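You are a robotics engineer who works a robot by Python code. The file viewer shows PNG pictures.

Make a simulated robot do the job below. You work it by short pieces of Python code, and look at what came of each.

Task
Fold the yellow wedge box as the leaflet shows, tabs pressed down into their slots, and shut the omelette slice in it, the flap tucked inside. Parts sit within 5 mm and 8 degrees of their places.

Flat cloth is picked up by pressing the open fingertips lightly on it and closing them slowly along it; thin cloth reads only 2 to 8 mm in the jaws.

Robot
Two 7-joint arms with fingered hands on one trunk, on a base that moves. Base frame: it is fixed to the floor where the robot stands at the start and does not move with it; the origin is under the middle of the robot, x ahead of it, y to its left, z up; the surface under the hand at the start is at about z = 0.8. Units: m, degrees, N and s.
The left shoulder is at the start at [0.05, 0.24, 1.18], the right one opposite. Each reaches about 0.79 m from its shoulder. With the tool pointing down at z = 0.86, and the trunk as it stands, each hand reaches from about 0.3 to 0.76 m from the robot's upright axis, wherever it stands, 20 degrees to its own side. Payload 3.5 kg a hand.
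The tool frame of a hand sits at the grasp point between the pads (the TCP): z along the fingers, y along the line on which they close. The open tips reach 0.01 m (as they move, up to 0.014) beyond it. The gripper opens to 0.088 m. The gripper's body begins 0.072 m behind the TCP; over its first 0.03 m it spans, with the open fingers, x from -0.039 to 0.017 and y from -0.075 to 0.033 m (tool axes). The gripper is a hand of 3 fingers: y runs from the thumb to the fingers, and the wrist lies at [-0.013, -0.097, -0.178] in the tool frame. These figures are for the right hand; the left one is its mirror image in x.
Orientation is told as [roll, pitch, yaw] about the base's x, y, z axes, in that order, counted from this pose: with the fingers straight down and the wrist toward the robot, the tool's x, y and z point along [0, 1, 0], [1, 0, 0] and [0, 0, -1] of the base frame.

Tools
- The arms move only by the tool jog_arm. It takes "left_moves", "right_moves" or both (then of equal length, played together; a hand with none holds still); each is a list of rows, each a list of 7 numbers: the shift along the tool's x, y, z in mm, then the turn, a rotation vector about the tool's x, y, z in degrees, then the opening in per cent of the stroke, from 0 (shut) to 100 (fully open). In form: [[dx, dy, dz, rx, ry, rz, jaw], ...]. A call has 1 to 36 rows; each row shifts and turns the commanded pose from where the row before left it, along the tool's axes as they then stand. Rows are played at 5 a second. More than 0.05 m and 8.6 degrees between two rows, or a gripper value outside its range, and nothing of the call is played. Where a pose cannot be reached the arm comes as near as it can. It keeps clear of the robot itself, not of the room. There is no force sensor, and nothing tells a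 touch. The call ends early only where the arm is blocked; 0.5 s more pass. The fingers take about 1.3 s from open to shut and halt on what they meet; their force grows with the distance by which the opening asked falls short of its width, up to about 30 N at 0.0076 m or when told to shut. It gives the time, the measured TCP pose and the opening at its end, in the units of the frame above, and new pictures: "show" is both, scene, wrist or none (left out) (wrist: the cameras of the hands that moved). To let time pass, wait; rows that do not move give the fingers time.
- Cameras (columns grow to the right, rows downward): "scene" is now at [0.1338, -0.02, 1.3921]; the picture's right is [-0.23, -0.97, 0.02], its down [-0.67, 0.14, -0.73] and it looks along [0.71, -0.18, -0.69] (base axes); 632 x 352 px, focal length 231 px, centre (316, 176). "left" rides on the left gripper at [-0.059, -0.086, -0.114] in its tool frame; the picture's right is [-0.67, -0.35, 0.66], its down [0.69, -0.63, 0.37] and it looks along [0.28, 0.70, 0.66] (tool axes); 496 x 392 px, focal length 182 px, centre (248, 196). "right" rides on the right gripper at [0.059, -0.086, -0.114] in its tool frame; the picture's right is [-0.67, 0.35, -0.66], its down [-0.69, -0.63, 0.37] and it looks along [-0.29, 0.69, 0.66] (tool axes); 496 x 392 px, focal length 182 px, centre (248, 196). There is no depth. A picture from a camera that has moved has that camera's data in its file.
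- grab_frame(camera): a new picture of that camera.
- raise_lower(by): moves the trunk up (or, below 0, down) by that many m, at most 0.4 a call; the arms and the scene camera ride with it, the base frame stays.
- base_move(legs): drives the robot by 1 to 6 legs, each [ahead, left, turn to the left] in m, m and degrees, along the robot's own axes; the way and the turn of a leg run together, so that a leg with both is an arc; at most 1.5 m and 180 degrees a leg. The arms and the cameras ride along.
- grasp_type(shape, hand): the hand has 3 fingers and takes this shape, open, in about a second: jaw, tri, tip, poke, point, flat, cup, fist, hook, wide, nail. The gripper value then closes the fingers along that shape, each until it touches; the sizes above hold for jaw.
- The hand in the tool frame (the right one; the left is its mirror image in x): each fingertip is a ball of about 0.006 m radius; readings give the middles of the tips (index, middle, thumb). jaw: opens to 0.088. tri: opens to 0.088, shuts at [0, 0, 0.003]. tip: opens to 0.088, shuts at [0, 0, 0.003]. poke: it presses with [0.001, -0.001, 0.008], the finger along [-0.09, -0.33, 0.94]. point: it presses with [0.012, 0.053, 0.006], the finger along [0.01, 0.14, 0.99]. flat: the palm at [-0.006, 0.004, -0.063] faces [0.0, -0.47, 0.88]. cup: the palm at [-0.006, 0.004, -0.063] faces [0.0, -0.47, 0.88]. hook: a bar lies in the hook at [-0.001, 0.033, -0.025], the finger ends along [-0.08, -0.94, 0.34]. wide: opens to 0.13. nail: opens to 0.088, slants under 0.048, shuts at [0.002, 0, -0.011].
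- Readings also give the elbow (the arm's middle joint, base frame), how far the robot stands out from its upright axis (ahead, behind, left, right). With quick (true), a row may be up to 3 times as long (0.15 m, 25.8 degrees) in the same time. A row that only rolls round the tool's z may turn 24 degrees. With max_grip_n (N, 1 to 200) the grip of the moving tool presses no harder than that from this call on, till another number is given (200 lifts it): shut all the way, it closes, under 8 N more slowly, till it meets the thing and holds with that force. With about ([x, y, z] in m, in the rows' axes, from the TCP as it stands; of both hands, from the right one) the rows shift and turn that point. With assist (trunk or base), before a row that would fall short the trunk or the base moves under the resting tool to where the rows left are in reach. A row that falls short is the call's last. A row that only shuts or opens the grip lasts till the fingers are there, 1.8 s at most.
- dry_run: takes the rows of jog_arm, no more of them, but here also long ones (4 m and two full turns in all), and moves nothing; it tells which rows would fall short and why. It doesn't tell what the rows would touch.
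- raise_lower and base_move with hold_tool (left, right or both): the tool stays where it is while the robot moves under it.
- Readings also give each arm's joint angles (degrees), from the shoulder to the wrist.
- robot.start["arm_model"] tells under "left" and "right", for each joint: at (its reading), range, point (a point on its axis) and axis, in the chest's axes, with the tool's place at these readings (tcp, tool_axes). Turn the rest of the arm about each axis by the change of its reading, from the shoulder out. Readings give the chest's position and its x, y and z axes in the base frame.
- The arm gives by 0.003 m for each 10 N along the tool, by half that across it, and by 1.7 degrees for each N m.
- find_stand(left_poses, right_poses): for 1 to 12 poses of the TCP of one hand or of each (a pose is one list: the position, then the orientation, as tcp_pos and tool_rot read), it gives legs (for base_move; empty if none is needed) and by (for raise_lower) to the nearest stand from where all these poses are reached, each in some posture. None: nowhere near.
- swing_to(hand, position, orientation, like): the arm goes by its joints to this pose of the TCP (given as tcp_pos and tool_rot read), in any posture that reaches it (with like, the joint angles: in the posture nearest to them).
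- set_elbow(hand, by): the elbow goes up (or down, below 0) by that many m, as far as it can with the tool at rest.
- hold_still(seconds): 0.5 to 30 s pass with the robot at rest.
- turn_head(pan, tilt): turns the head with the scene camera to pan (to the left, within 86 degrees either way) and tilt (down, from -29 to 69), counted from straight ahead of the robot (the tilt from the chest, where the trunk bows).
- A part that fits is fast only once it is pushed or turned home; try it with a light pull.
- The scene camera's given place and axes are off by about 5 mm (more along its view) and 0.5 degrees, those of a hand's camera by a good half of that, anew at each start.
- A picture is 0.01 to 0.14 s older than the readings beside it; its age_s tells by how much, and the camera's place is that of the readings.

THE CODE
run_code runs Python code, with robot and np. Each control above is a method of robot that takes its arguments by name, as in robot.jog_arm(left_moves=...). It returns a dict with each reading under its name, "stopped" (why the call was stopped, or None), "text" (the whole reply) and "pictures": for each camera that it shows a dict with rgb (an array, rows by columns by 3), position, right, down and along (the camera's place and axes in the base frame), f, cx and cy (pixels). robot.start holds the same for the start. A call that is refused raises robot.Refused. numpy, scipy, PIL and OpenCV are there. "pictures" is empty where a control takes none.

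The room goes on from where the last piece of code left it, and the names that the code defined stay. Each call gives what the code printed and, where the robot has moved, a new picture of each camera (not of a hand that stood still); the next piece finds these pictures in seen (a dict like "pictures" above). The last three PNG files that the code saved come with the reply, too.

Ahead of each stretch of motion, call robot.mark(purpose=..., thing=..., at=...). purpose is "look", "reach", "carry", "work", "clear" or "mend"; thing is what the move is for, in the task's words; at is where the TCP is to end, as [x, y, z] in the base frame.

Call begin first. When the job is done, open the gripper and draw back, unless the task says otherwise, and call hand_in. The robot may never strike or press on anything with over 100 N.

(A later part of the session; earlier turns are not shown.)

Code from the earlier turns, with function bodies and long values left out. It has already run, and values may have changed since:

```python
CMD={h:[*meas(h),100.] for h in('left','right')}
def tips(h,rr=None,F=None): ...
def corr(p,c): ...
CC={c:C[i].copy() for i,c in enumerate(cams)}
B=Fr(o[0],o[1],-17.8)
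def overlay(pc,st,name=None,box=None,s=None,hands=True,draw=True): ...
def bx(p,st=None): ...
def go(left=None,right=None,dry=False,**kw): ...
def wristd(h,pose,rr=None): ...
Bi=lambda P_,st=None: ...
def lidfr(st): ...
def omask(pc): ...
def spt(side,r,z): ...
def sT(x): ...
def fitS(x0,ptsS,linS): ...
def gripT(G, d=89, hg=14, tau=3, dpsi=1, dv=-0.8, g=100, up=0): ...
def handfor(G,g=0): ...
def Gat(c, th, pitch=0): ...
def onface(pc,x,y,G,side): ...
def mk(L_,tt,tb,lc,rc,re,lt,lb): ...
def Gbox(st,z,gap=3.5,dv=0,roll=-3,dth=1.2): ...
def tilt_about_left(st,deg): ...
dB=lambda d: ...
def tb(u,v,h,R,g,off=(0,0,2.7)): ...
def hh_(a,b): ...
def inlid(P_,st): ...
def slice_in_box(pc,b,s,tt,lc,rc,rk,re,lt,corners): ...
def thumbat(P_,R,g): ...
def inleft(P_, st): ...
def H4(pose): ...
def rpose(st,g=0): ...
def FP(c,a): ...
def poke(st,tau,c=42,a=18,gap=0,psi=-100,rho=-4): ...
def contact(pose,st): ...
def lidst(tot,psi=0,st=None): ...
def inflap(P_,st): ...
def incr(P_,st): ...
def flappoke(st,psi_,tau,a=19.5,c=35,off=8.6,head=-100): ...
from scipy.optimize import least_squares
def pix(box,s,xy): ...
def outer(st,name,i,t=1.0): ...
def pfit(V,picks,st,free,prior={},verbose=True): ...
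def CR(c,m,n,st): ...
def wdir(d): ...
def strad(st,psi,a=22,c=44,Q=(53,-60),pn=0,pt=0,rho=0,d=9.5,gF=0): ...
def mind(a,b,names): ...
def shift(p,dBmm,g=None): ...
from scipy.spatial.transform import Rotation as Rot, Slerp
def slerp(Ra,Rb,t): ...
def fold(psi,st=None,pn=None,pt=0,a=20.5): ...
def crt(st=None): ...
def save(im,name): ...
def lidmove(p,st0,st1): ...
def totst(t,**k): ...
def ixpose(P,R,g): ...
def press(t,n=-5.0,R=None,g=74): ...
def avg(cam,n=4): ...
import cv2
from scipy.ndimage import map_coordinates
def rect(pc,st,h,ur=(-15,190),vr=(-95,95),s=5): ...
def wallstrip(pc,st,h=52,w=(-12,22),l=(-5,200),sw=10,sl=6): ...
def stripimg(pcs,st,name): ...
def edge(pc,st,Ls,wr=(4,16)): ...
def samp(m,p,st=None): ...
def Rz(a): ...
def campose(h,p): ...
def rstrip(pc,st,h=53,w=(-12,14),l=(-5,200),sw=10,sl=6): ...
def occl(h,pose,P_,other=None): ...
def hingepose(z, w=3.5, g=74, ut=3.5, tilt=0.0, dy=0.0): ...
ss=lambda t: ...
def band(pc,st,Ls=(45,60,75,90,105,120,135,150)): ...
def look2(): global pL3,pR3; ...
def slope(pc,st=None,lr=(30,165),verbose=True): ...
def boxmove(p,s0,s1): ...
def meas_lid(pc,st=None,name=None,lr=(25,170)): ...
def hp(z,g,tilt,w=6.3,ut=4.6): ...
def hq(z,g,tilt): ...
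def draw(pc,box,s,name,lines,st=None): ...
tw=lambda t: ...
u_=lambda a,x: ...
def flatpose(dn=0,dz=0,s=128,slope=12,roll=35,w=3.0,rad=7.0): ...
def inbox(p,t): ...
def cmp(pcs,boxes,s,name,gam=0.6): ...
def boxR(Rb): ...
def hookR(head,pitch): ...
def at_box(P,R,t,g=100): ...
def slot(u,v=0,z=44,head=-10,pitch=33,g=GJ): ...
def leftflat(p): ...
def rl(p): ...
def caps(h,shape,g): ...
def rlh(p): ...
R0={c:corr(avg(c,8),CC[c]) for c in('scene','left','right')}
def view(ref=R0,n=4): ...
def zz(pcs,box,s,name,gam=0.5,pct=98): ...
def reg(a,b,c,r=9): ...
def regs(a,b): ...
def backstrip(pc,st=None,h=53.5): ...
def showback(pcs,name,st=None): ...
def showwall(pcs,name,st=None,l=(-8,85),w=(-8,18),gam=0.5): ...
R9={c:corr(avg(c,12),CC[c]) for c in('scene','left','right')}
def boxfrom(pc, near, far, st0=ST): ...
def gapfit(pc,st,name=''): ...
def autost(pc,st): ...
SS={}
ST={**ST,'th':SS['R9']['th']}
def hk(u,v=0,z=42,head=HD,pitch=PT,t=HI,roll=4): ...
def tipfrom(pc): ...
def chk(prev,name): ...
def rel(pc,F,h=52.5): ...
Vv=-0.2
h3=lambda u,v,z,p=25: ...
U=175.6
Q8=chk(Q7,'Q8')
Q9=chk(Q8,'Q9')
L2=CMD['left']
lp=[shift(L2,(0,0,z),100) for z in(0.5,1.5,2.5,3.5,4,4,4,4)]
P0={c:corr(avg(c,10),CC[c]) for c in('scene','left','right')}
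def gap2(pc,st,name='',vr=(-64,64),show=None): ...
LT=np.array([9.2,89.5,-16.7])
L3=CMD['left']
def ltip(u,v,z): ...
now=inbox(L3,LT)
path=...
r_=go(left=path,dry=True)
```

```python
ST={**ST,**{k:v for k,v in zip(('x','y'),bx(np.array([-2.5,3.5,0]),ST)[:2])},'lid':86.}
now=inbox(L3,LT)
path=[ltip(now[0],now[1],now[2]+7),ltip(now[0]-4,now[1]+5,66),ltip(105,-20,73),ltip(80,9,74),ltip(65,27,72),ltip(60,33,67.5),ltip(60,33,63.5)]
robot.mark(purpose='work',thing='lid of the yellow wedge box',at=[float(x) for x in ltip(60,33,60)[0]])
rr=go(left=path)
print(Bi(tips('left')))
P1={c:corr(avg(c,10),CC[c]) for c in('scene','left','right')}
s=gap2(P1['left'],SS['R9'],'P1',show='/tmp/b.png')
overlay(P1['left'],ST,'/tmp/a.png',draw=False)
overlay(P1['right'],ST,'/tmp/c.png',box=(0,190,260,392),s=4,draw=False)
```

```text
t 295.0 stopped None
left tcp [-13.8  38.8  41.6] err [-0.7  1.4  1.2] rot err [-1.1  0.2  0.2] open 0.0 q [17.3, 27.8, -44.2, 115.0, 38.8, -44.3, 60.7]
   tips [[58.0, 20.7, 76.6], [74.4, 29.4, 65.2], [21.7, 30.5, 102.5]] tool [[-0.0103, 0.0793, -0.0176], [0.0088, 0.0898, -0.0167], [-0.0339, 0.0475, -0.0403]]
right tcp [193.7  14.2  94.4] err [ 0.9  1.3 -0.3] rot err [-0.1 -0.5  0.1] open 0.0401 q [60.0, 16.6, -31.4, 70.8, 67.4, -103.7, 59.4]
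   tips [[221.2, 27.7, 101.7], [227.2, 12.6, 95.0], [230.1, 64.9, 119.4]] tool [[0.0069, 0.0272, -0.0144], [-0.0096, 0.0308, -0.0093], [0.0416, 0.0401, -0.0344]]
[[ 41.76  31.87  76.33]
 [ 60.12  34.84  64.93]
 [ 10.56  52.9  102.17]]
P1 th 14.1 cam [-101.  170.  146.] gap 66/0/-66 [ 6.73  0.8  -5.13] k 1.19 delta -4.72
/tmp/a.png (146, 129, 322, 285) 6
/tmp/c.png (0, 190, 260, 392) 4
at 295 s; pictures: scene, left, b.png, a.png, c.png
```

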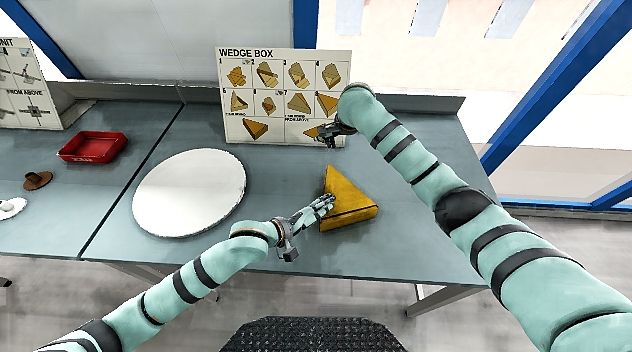

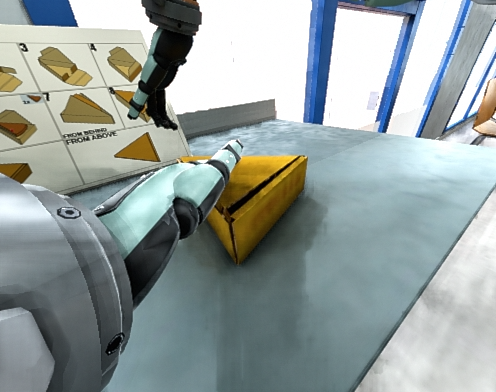

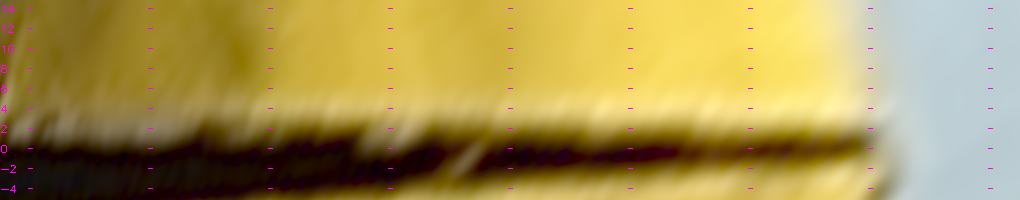

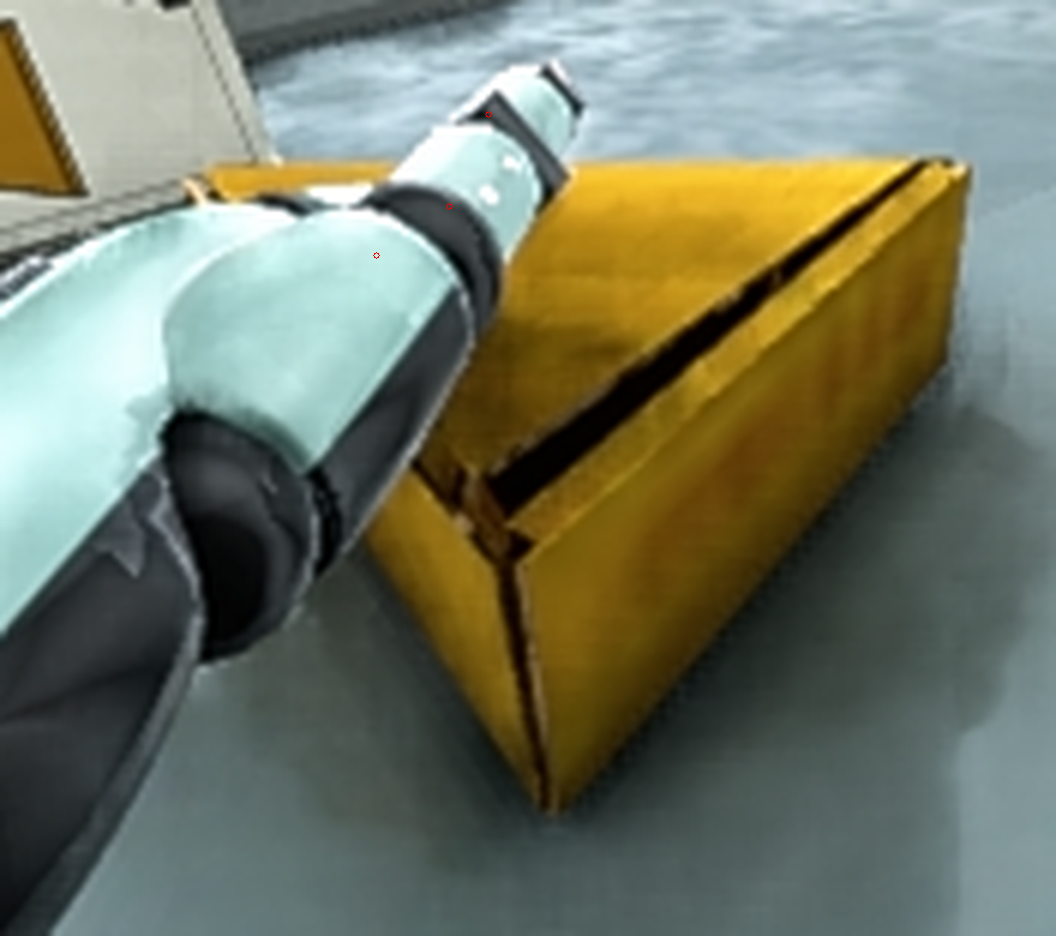

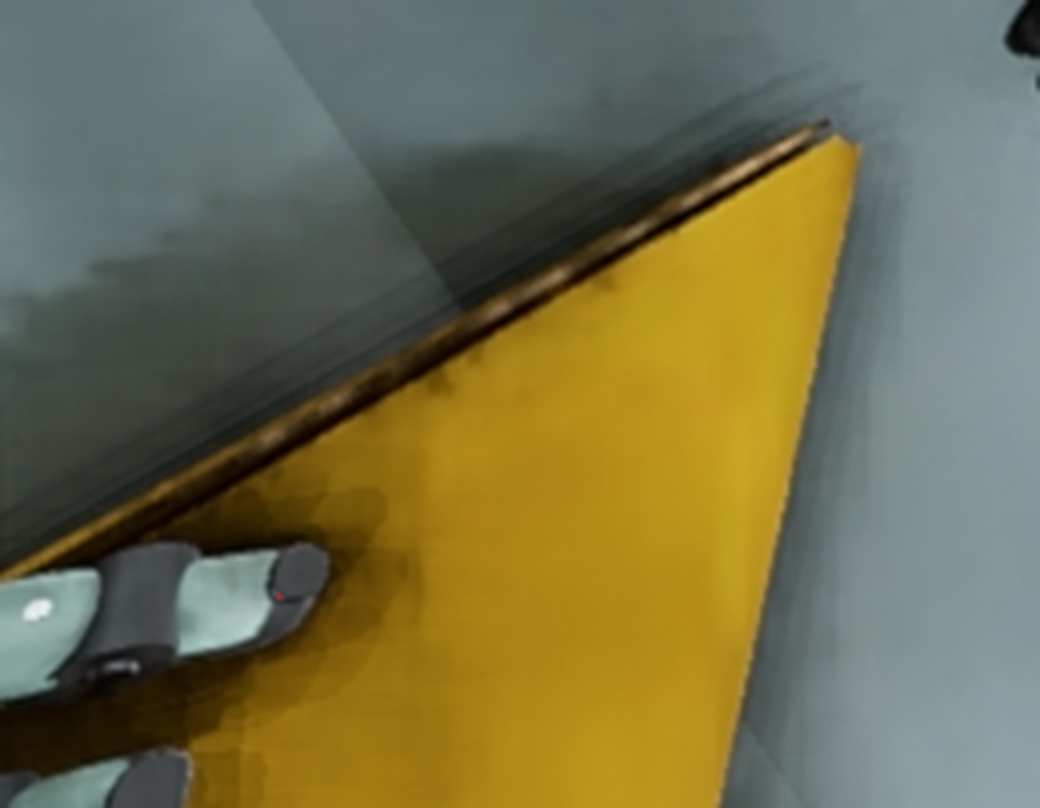

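```python
def gap3(pc,st,name='',show=None,vr=(-62,62)):
    from scipy.ndimage import gaussian_filter
    us=np.arange(-16,26,0.1); vs=np.arange(88,-88,-1/6); Vg,Ug=np.meshgrid(vs,us); im=samp(pc,np.stack([Ug,Vg,np.full_like(Ug,53.5)],-1),st)
    g=gaussian_filter(im[...,1].astype(float),(1,10)); rows=[]
    for j in range(0,len(vs),12):
        if not vr[0]<vs[j]<vr[1]: continue
        col=g[:,j]; m=(us>-6)&(us<20); i=np.where(m)[0][col[m].argmin()]; lo=col[i]
        def edge(sg):
            a=i
            while 0<a<len(us)-1 and col[a]<lo+0.3*(np.max(col[max(0,i-110):i] if sg<0 else col[i:i+110])-lo): a+=sg
            hi=np.median(col[max(0,a-40):a-15] if sg<0 else col[a+15:a+40]); t=(lo+hi)/2; a=i
            while 0<a<len(us)-1 and col[a]<t: a+=sg
            return np.interp(t,[col[a-sg],col[a]],[us[a-sg],us[a]])
        rows.append((vs[j],edge(-1),edge(1)))
    r=np.array(rows); fit=lambda y:least_squares(lambda p:p[0]*r[:,0]+p[1]-y,[0,np.median(y)],loss='soft_l1',f_scale=0.2).x
    pa,pb=fit(r[:,1]),fit(r[:,2]); cb=Bi(B.l(pc['position']),st); k=(np.polyval(pb,0)-cb[0])/(cb[2]-53.5); sl=pb[0]-pa[0]
    dl=np.degrees(-sl/k/0.919); print(name,'cam',cb.round(),'strip',pa.round(3).tolist(),'gap 66/0/-66',np.polyval(pb-pa,np.array([66,0,-66])).round(2),'k %.2f delta %.2f'%(k,dl))
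    o=np.ascontiguousarray((255*np.clip(im/255,0,1)**0.6).astype('uint8')[::-1])
    for v in range(-80,81,10):
        for p in(pa,pb): cv2.circle(o,(int((vs[0]-v)*6),int((us[-1]-np.polyval(p,v))*10)),2,(255,0,255),-1)
    if show: save(o,show)
    return o
o=[gap3(P1['left'],ST,'P1'),gap3(P0['left'],ST,'P0')]
gap3(R9['left'],ST,'R9'); gap3(Q8['left'],ST,'Q8'); gap3(R0['left'],SS['R0'],'R0')
save(np.vstack(o),'/tmp/a.png')
```

```text
P1 cam [-89. 164. 146.] strip [0.034, -5.562] gap 66/0/-66 [9.29 6.46 3.64] k 0.97 delta -2.75
P0 cam [-18.  83. 133.] strip [-0.004, 4.744] gap 66/0/-66 [6.51 5.21 3.91] k 0.35 delta -3.52
R9 cam [-19.  83. 130.] strip [-0.001, 4.939] gap 66/0/-66 [1.86 2.43 3.  ] k 0.35 delta 1.55
Q8 cam [-22.  83. 129.] strip [-0.008, 0.777] gap 66/0/-66 [2.59 2.94 3.28] k 0.34 delta 0.97
R0 cam [-14.  96. 131.] strip [-0.001, 5.527] gap 66/0/-66 [1.   1.99 2.98] k 0.28 delta 3.34
at 295 s; pictures: a.png
```

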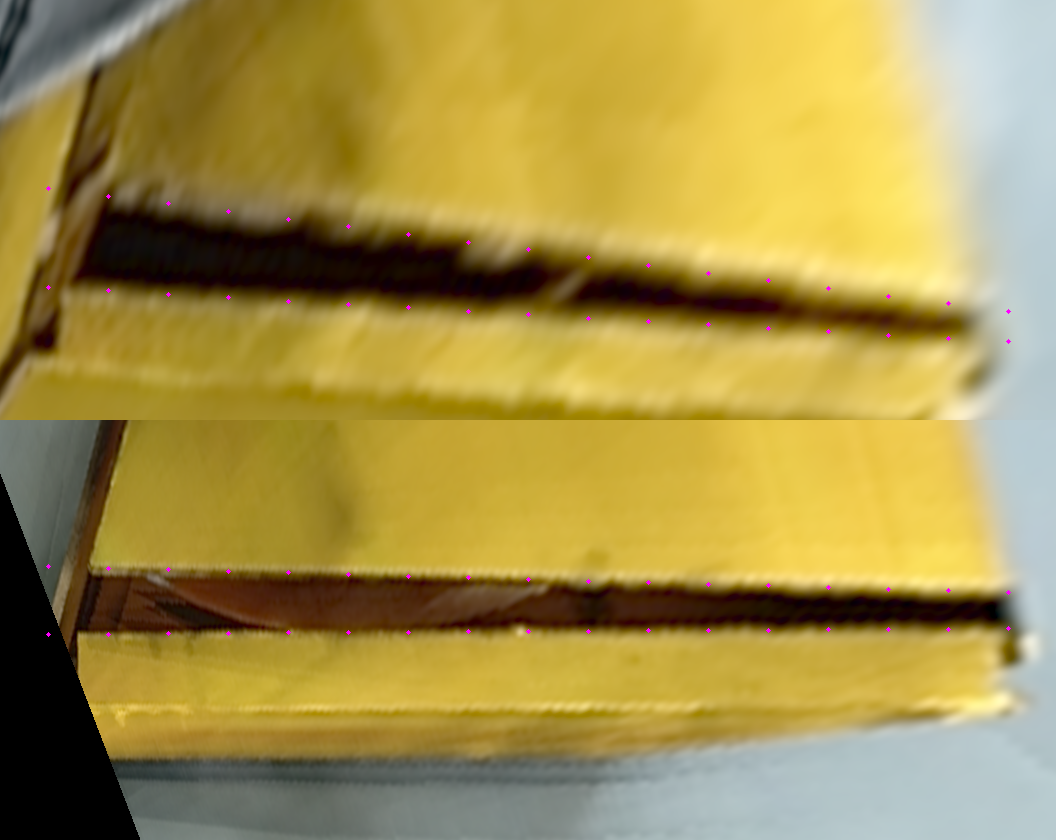

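```python
rr=go(left=[ltip(60,33,62.2),ltip(60,33,61)])
def chk2(n):
    P={c:corr(avg(c,10),CC[c]) for c in('left','right')}
    gap3(P['left'],ST,n,show='/tmp/b.png'); overlay(P['left'],ST,'/tmp/a.png',box=(190,140,322,270),s=7,draw=False,hands=False); print(Bi(tips('left'))[1]); return P
P2=chk2('P2')
```

```text
t 295.7 stopped None
left tcp [-13.8  37.2  36.9] err [-0.7 -0.2 -1. ] rot err [-1.1  0.1  0.2] open 0.0 q [17.1, 27.8, -44.4, 114.5, 38.6, -43.5, 60.2]
   tips [[57.9, 19.1, 72.1], [74.3, 27.8, 60.7], [21.5, 29.0, 97.8]] tool [[-0.0103, 0.0793, -0.0176], [0.0088, 0.0898, -0.0167], [-0.0339, 0.0475, -0.0403]]
right tcp [193.6  14.   94.4] err [ 0.8  1.2 -0.3] rot err [ 0.  -0.4  0.2] open 0.0401 q [60.0, 16.6, -31.4, 70.8, 67.4, -103.7, 59.4]
   tips [[221.1, 27.6, 101.7], [227.2, 12.5, 95.0], [230.0, 64.7, 119.5]] tool [[0.0069, 0.0272, -0.0144], [-0.0096, 0.0308, -0.0093], [0.0416, 0.0401, -0.0344]]
P2 cam [-87. 164. 143.] strip [0.037, -4.023] gap 66/0/-66 [5.31 4.28 3.24] k 0.98 delta -1.00
/tmp/a.png (190, 140, 322, 270) 7
[59.56 33.37 60.38]
at 296 s; pictures: scene, left, b.png, a.png
```

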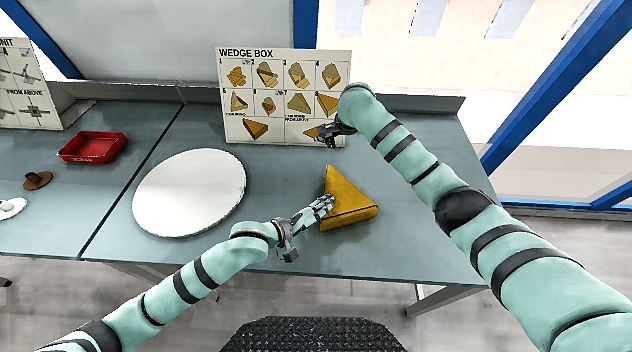

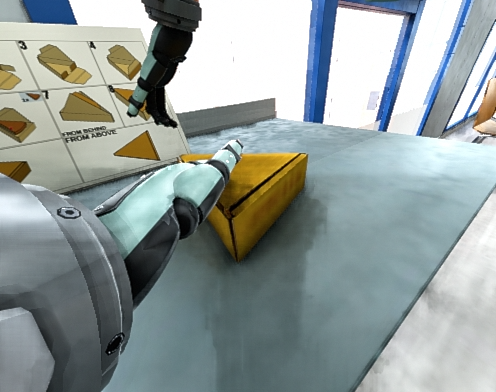

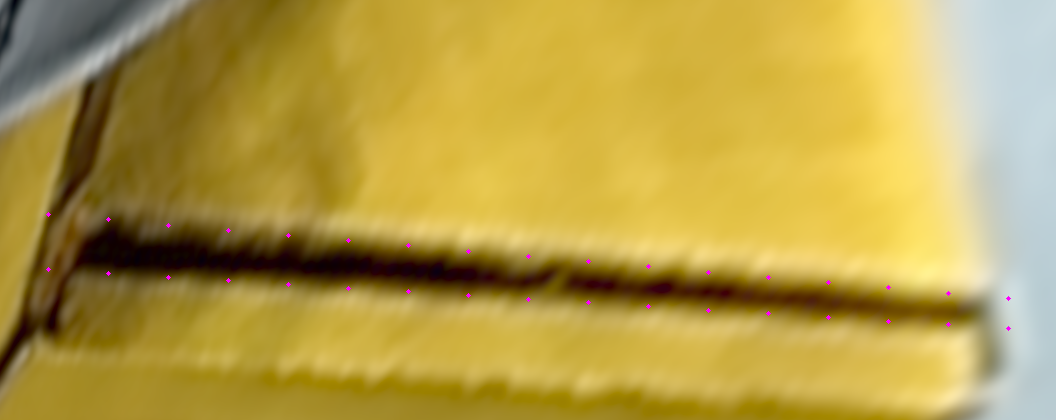

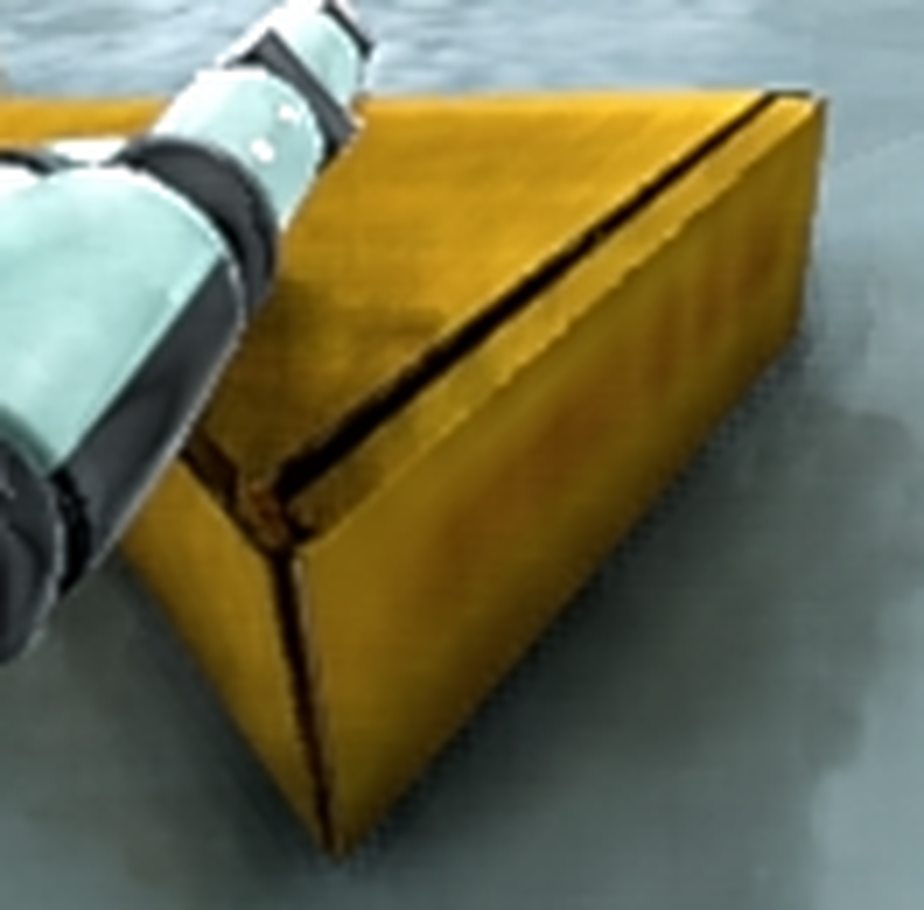

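```python
rr=go(left=[ltip(60,33,60.2),ltip(60,33,59.4)])
P3=chk2('P3')
```

```text
t 296.3 stopped None
left tcp [-13.4  37.   35.8] err [-0.4 -0.3 -0.5] rot err [-1.1  0.1  0.2] open 0.0 q [17.1, 27.7, -44.5, 114.2, 38.4, -43.3, 60.1]
   tips [[58.3, 18.9, 71.0], [74.9, 28.0, 59.5], [21.9, 28.8, 96.7]] tool [[-0.0103, 0.0793, -0.0176], [0.0092, 0.0898, -0.0169], [-0.0339, 0.0475, -0.0403]]
right tcp [193.6  14.   94.4] err [ 0.8  1.2 -0.3] rot err [-0.1 -0.5  0.2] open 0.0401 q [60.0, 16.6, -31.4, 70.8, 67.4, -103.7, 59.4]
   tips [[221.1, 27.7, 101.7], [227.2, 12.5, 95.0], [229.9, 64.8, 119.4]] tool [[0.0069, 0.0272, -0.0144], [-0.0096, 0.0308, -0.0093], [0.0416, 0.0401, -0.0344]]
P3 cam [-88. 165. 141.] strip [0.038, -4.527] gap 66/0/-66 [3.02 3.13 3.23] k 0.98 delta 0.10
/tmp/a.png (190, 140, 322, 270) 7
[60.13 33.39 59.15]
at 296 s; pictures: scene, b.png, a.png
```

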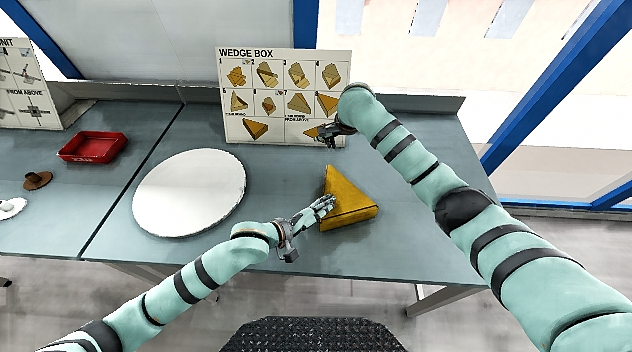

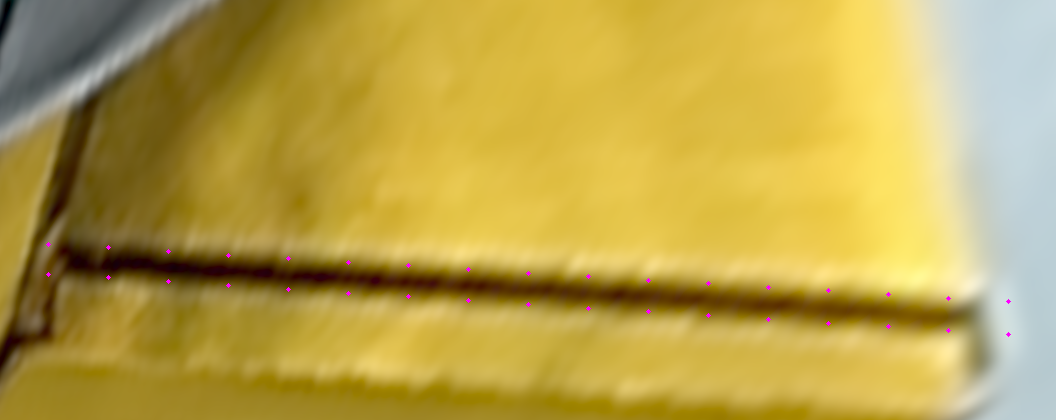

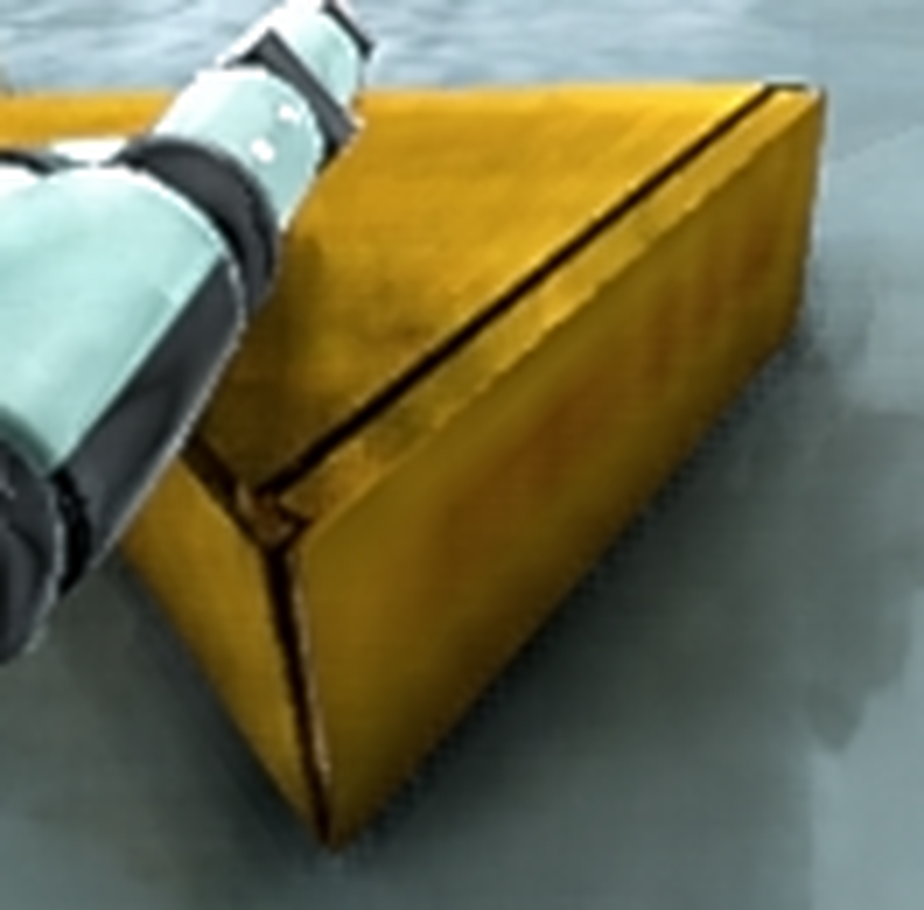

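```python
robot.mark(purpose='clear',thing='lid of the yellow wedge box',at=[float(x) for x in ltip(58,36,80)[0]])
rr=go(left=[ltip(60,33,63),ltip(60,33,70),ltip(58,36,80)])
P4=chk2('P4')
rr=robot.hold_still(seconds=3); last=rr
P5=chk2('P5')
```

```text
t 297.4 stopped None
left tcp [-15.9  39.1  57.3] err [ 0.1 -0.5  0.4] rot err [-1.1  0.1  0.2] open 0.0 q [17.4, 28.2, -43.2, 118.4, 39.7, -48.0, 63.0]
   tips [[55.8, 21.0, 92.5], [72.4, 30.1, 81.0], [19.5, 30.8, 118.2]] tool [[-0.0103, 0.0793, -0.0176], [0.0092, 0.0898, -0.0169], [-0.0339, 0.0475, -0.0403]]
right tcp [193.6  14.1  94.4] err [ 0.8  1.3 -0.3] rot err [-0.1 -0.5  0.2] open 0.0401 q [60.0, 16.6, -31.4, 70.8, 67.4, -103.7, 59.4]
   tips [[221.1, 27.8, 101.7], [227.1, 12.6, 95.0], [229.9, 64.9, 119.4]] tool [[0.0069, 0.0272, -0.0144], [-0.0096, 0.0308, -0.0093], [0.0416, 0.0401, -0.0344]]
P4 cam [-90. 166. 165.] strip [0.04, -3.99] gap 66/0/-66 [3.   3.14 3.28] k 0.80 delta 0.17
/tmp/a.png (190, 140, 322, 270) 7
[58.48 36.12 80.65]
P5 cam [-90. 166. 164.] strip [0.04, -4.021] gap 66/0/-66 [2.94 3.15 3.36] k 0.81 delta 0.24
/tmp/a.png (190, 140, 322, 270) 7
[58.51 36.1  80.2 ]
at 300 s; pictures: scene, left, b.png, a.png
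```

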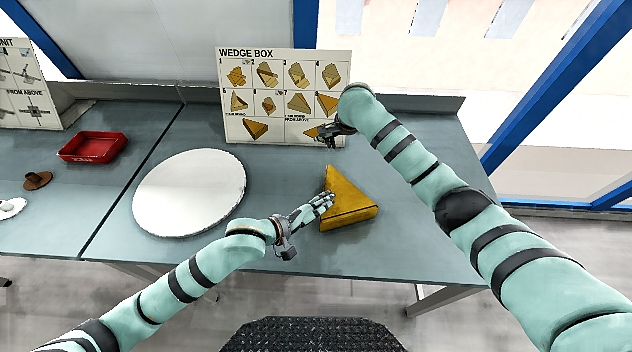

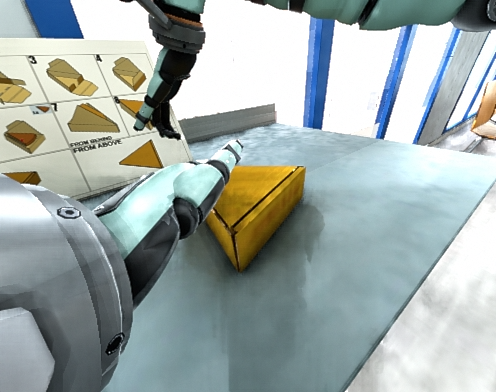

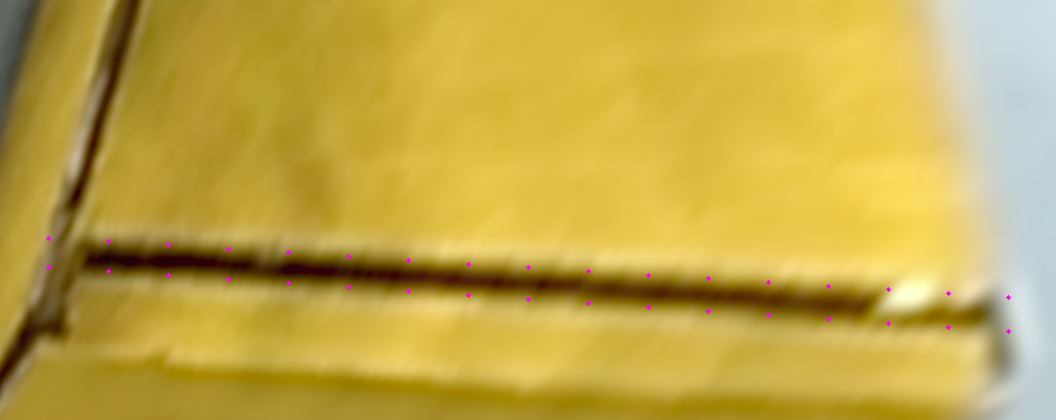

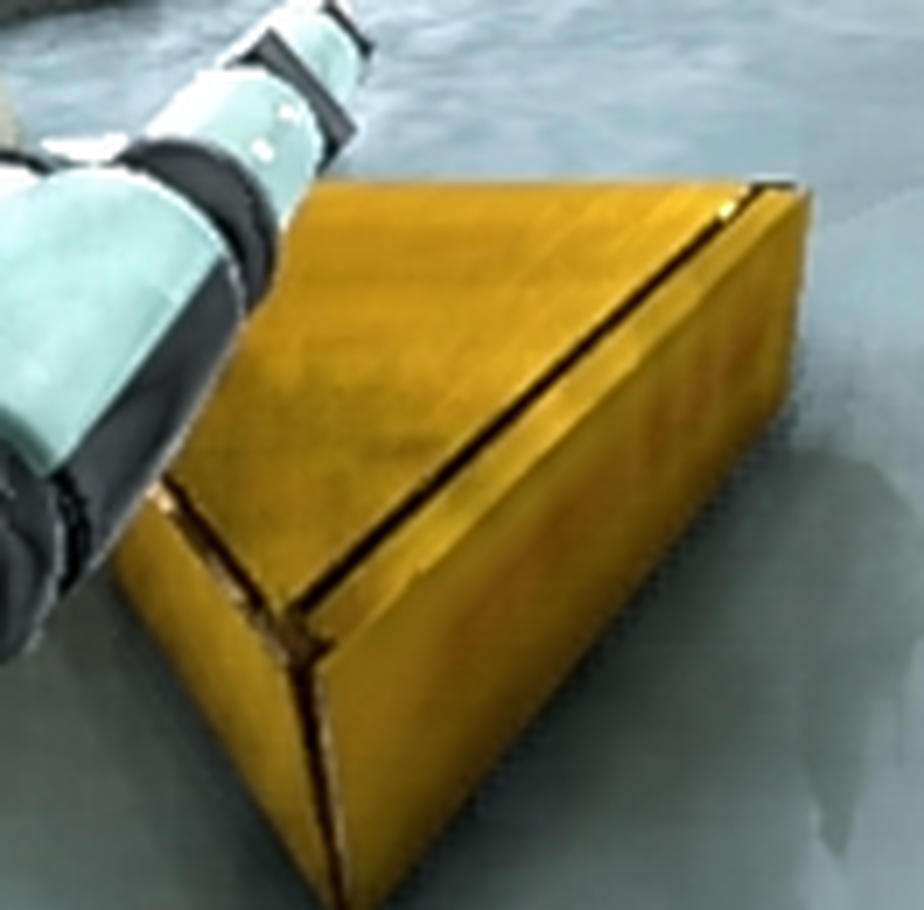

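```python
La=CMD['left']; Ra=CMD['right']
ts=[0.15,0.4,0.7,0.9,1.0]
Rend=hk(130,-150,175,head=0,pitch=0,roll=0)
lp=[shift(La,(5*t,95*t**1.4,80*t**0.8),100) for t in ts]
rp=[[Ra[0]+(Rend[0]-Ra[0])*np.array([t**1.2,t**1.2,t**0.8]),Ra[1]@Rot.from_rotvec(Rot.from_matrix(Ra[1].T@Rend[1]).as_rotvec()*t).as_matrix(),100] for t in ts]
d=go(left=lp,right=rp,dry=True)
assert 'every row is in reach' in d['text']
robot.mark(purpose='clear',thing='yellow wedge box',at=[float(x) for x in Rend[0]])
rr=go(left=lp,right=rp)
rr=robot.grasp_type(shape='jaw',hand='right'); rr=robot.grasp_type(shape='jaw',hand='left'); last=rr
print(rr['text'])
Fz={c:corr(avg(c,10),CC[c]) for c in('scene','left','right')}
overlay(Fz['scene'],ST,'/tmp/a.png',draw=False,hands=False)
overlay(Fz['left'],ST,'/tmp/b.png',draw=False,hands=False)
overlay(Fz['right'],ST,'/tmp/c.png',draw=False,hands=False)
```

```text
6 rows; every row is in reach
left fingertips at the last pose, as now bent (base frame): [[0.572, -0.286, 0.97], [0.591, -0.283, 0.959], [0.541, -0.267, 0.996]]
right fingertips at the last pose, as now bent (base frame): [[0.633, -0.559, 0.976], [0.637, -0.574, 0.971], [0.645, -0.523, 0.997]]
t 302.0 stopped None
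left tcp [-12.4 136.4 134.7] err [-1.5  1.8 -2.2] rot err [-1.1  0.2  0.2] open 0.0 q [18.9, 50.6, -32.8, 131.8, 58.8, -47.3, 65.5]
   tips [[59.3, 118.3, 169.7], [75.9, 127.4, 158.2], [23.0, 128.1, 195.6]] tool [[-0.0103, 0.0793, -0.0176], [0.0092, 0.0898, -0.0169], [-0.0339, 0.0475, -0.0403]]
right tcp [ 176.3 -137.2  160.6] err [ 0.4  0.9 -1.7] rot err [ 0.2 -0.5  0.4] open 0.0401 q [44.7, 38.7, -18.4, 99.8, 73.3, -100.0, 47.3]
   tips [[199.6, -121.8, 175.2], [208.5, -136.2, 170.2], [200.2, -84.8, 195.3]] tool [[0.0069, 0.0272, -0.0144], [-0.0096, 0.0308, -0.0093], [0.0416, 0.0401, -0.0344]]
time: 303.8
left_tcp_pos: [0.5098, -0.2478, 0.9346]
left_tool_rot: [-43.2, -11.3, -35.5]
left_opening: 0.0826
left_shape: jaw
left_fingertips: [[-0.0048, 0.05, 0.0027], [0.0096, 0.052, 0.0035], [-0.0086, -0.0438, 0.0039]]
left_joint angles: [18.9, 50.5, -32.9, 131.8, 58.8, -47.3, 65.5]
left_elbow: [0.3965, 0.1981, 0.9861]
right_tcp_pos: [0.6062, -0.5654, 0.9606]
right_tool_rot: [-0.1, -0.4, 1.4]
right_opening: 0.0859
right_shape: jaw
right_fingertips: [[0.0051, 0.0488, 0.0021], [-0.0095, 0.0501, 0.003], [-0.0008, -0.0501, 0.0008]]
right_joint angles: [44.8, 38.7, -18.5, 99.8, 73.4, -100.1, 47.4]
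right_elbow: [0.252, -0.6482, 1.0173]
trunk travel left (down, up): [-0.258, 0.197]
robot x, y, heading: [0.1279, -0.194, -18.0]
stands out: [0.633, 0.247, 0.53, 0.466]
chest position: [0.1343, -0.1974, 1.1816]
chest axes: [[0.9463, -0.3053, -0.1063], [0.307, 0.9517, -0.0001], [0.1012, -0.0325, 0.9943]]
head pan, tilt: [0.0, 45.9]
/tmp/a.png (295, 137, 403, 254) 8
/tmp/b.png (206, 161, 355, 290) 7
/tmp/c.png (0, 98, 156, 336) 3
at 304 s; pictures: scene, right, left, a.png, b.png, c.png
```

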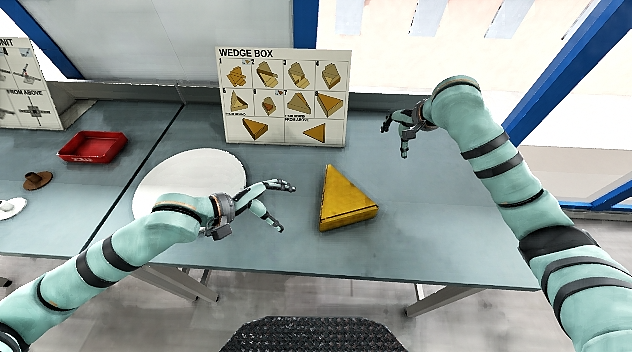

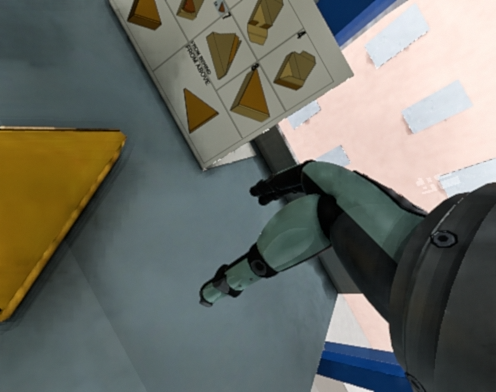

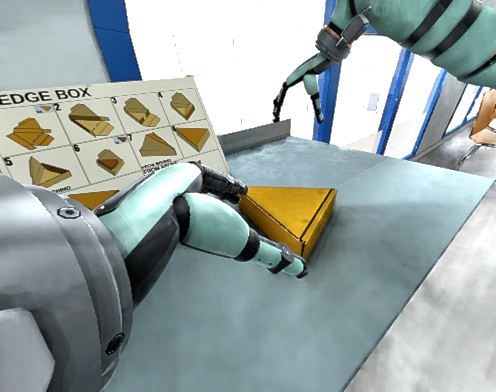

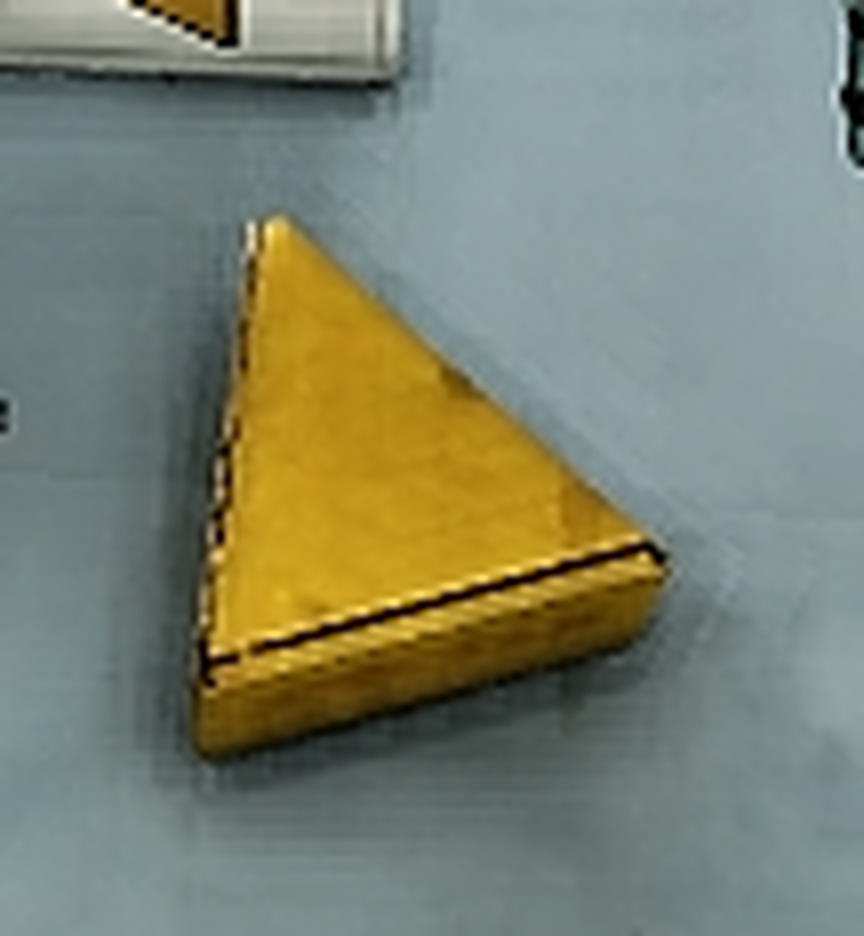

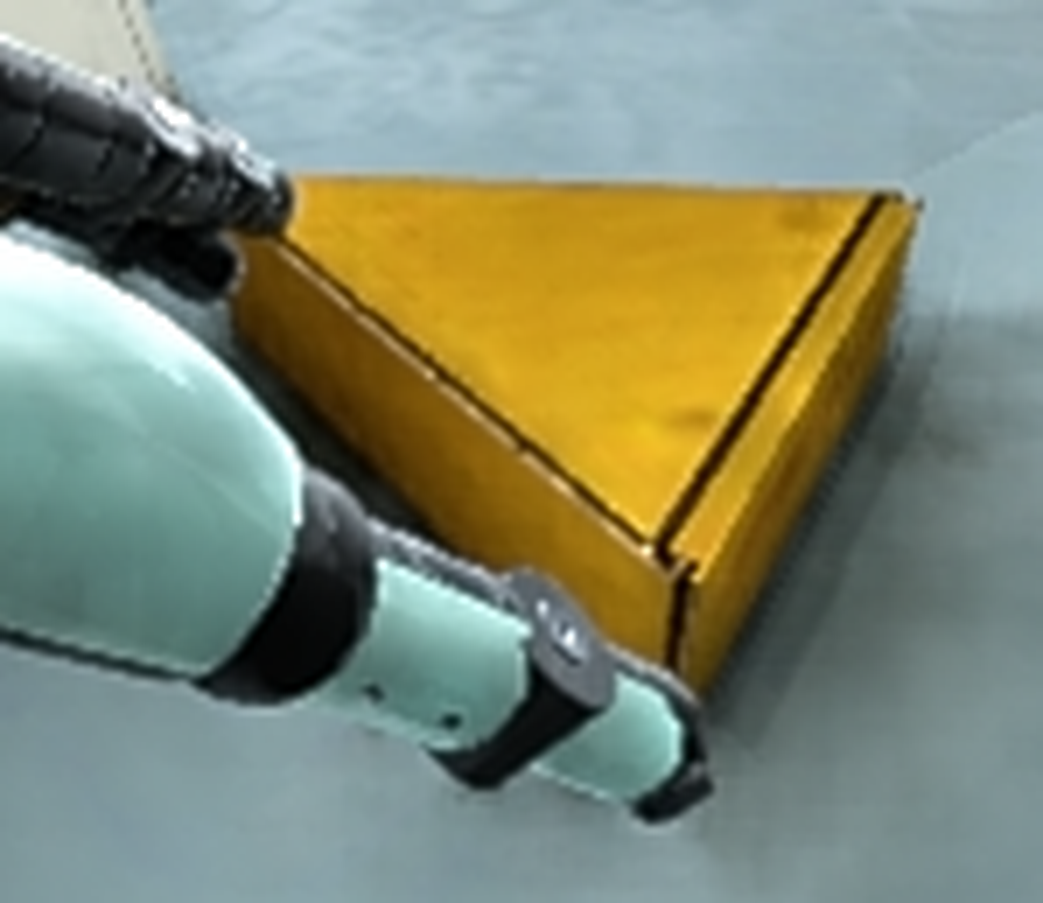

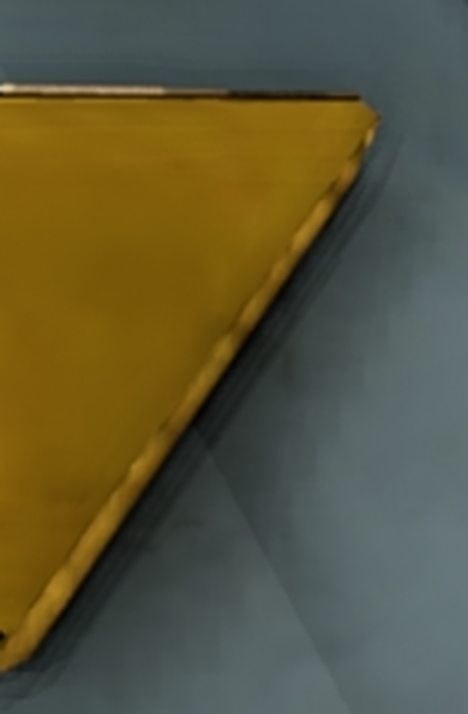

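```python
gap3(Fz['left'],ST,'final left',show='/tmp/b.png'); gap3(Fz['scene'],ST,'final scene')
bS,bL=(295,137,403,254),(206,161,355,290)
picks=[('scene','back',0,0,pix(bS,8,(200,757))-[-2,0]),('scene','back',1,0,pix(bS,8,(200,690))-[-2,0]),('scene','back',2,0,pix(bS,8,(668,572))-[-2,0]),('scene','back',3,0,pix(bS,8,(640,642))-[-2,0]),('scene','wl',2,0,pix(bS,8,(252,228))-[-2,0]),('scene','wr',2,0,pix(bS,8,(287,216))-[-2,0]),('scene','strip',1,0,pix(bS,8,(215,672))-[-2,0]),('scene','strip',2,0,pix(bS,8,(652,556))-[-2,0])]
Sf=pfit(Fz,picks,{**ST,'lid':90.2},['x','y','th','back'],prior={'back':(90,3)})
print('centroid moved',np.linalg.norm(bx(np.array([65,0,0.]),Sf)[:2]-[65,0]).round(1),'mm')
overlay(Fz['scene'],Sf,'/tmp/a.png',hands=False)
s0=robot.start['pictures']['scene']['rgb']; save(np.vstack([s0,Fz['scene']['rgb']]),'/tmp/c.png')
```

```text
final left cam [-53. 257. 239.] strip [0.04, -3.884] gap 66/0/-66 [3.17 3.2  3.24] k 0.28 delta 0.13
final scene cam [-247.  181.  580.] strip [0.041, -4.563] gap 66/0/-66 [3.85 3.94 4.03] k 0.47 delta 0.18
{'x': np.float64(18.9), 'y': np.float64(-25.5), 'th': np.float64(16.1), 'back': np.float64(89.4)}
   ('scene', 'back', 0) [-0.3  0.3]
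   ('scene', 'back', 1) [0.2 0.1]
   ('scene', 'back', 2) [ 0.6 -0.6]
   ('scene', 'back', 3) [-0.2 -0.1]
   ('scene', 'wl', 2) [ 0.4 -0.2]
   ('scene', 'wr', 2) [-0.2  0.5]
   ('scene', 'strip', 1) [-0.6 -0.1]
   ('scene', 'strip', 2) [0.1 0.1]
centroid moved 17.9 mm
/tmp/a.png (295, 138, 405, 256) 8
at 304 s; pictures: b.png, a.png, c.png
```

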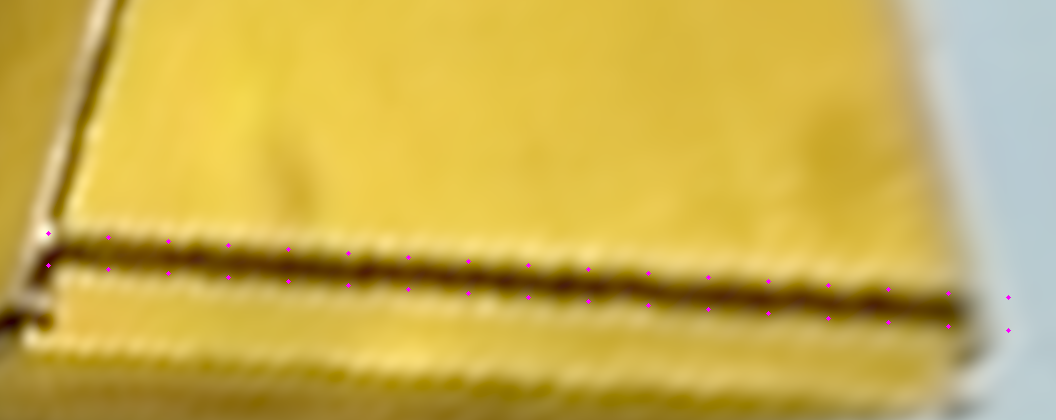

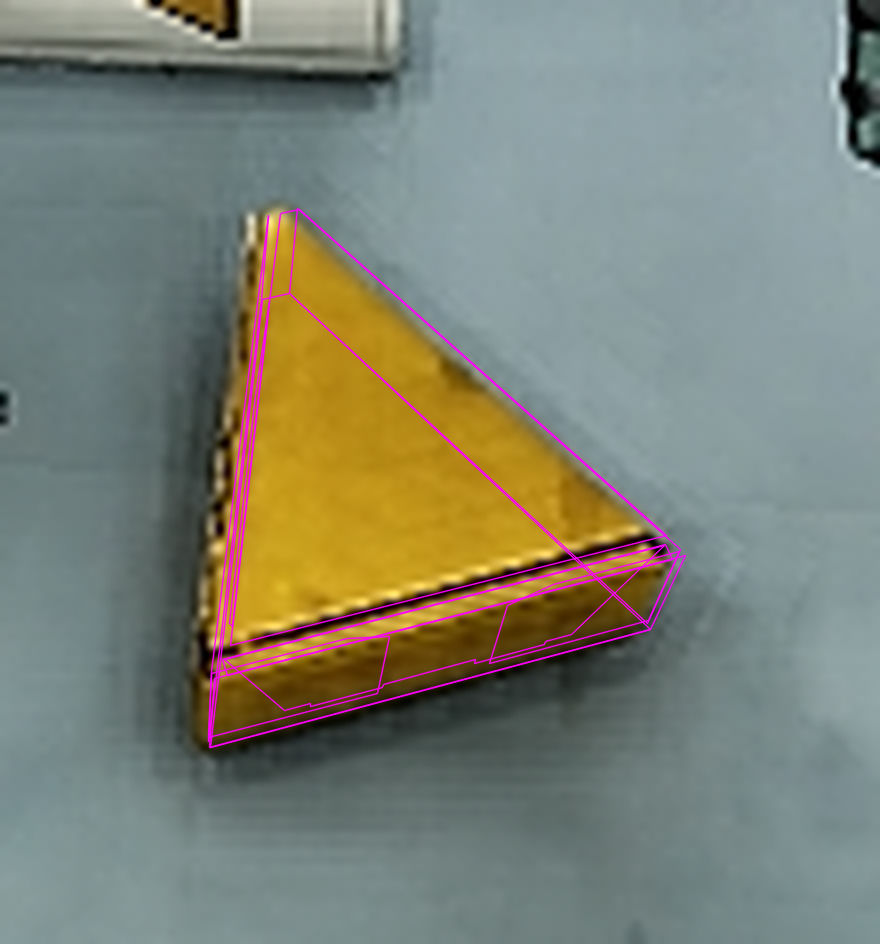

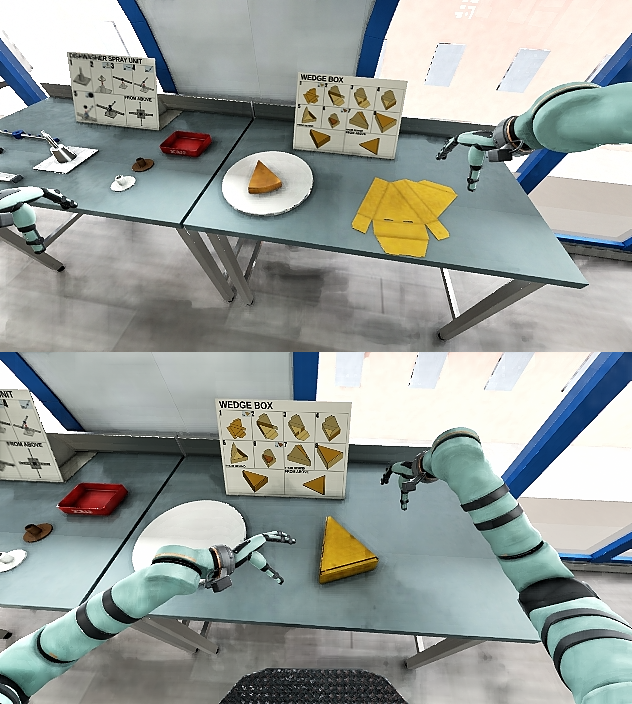

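Request:
hand_in()

```text
Handed in.
```

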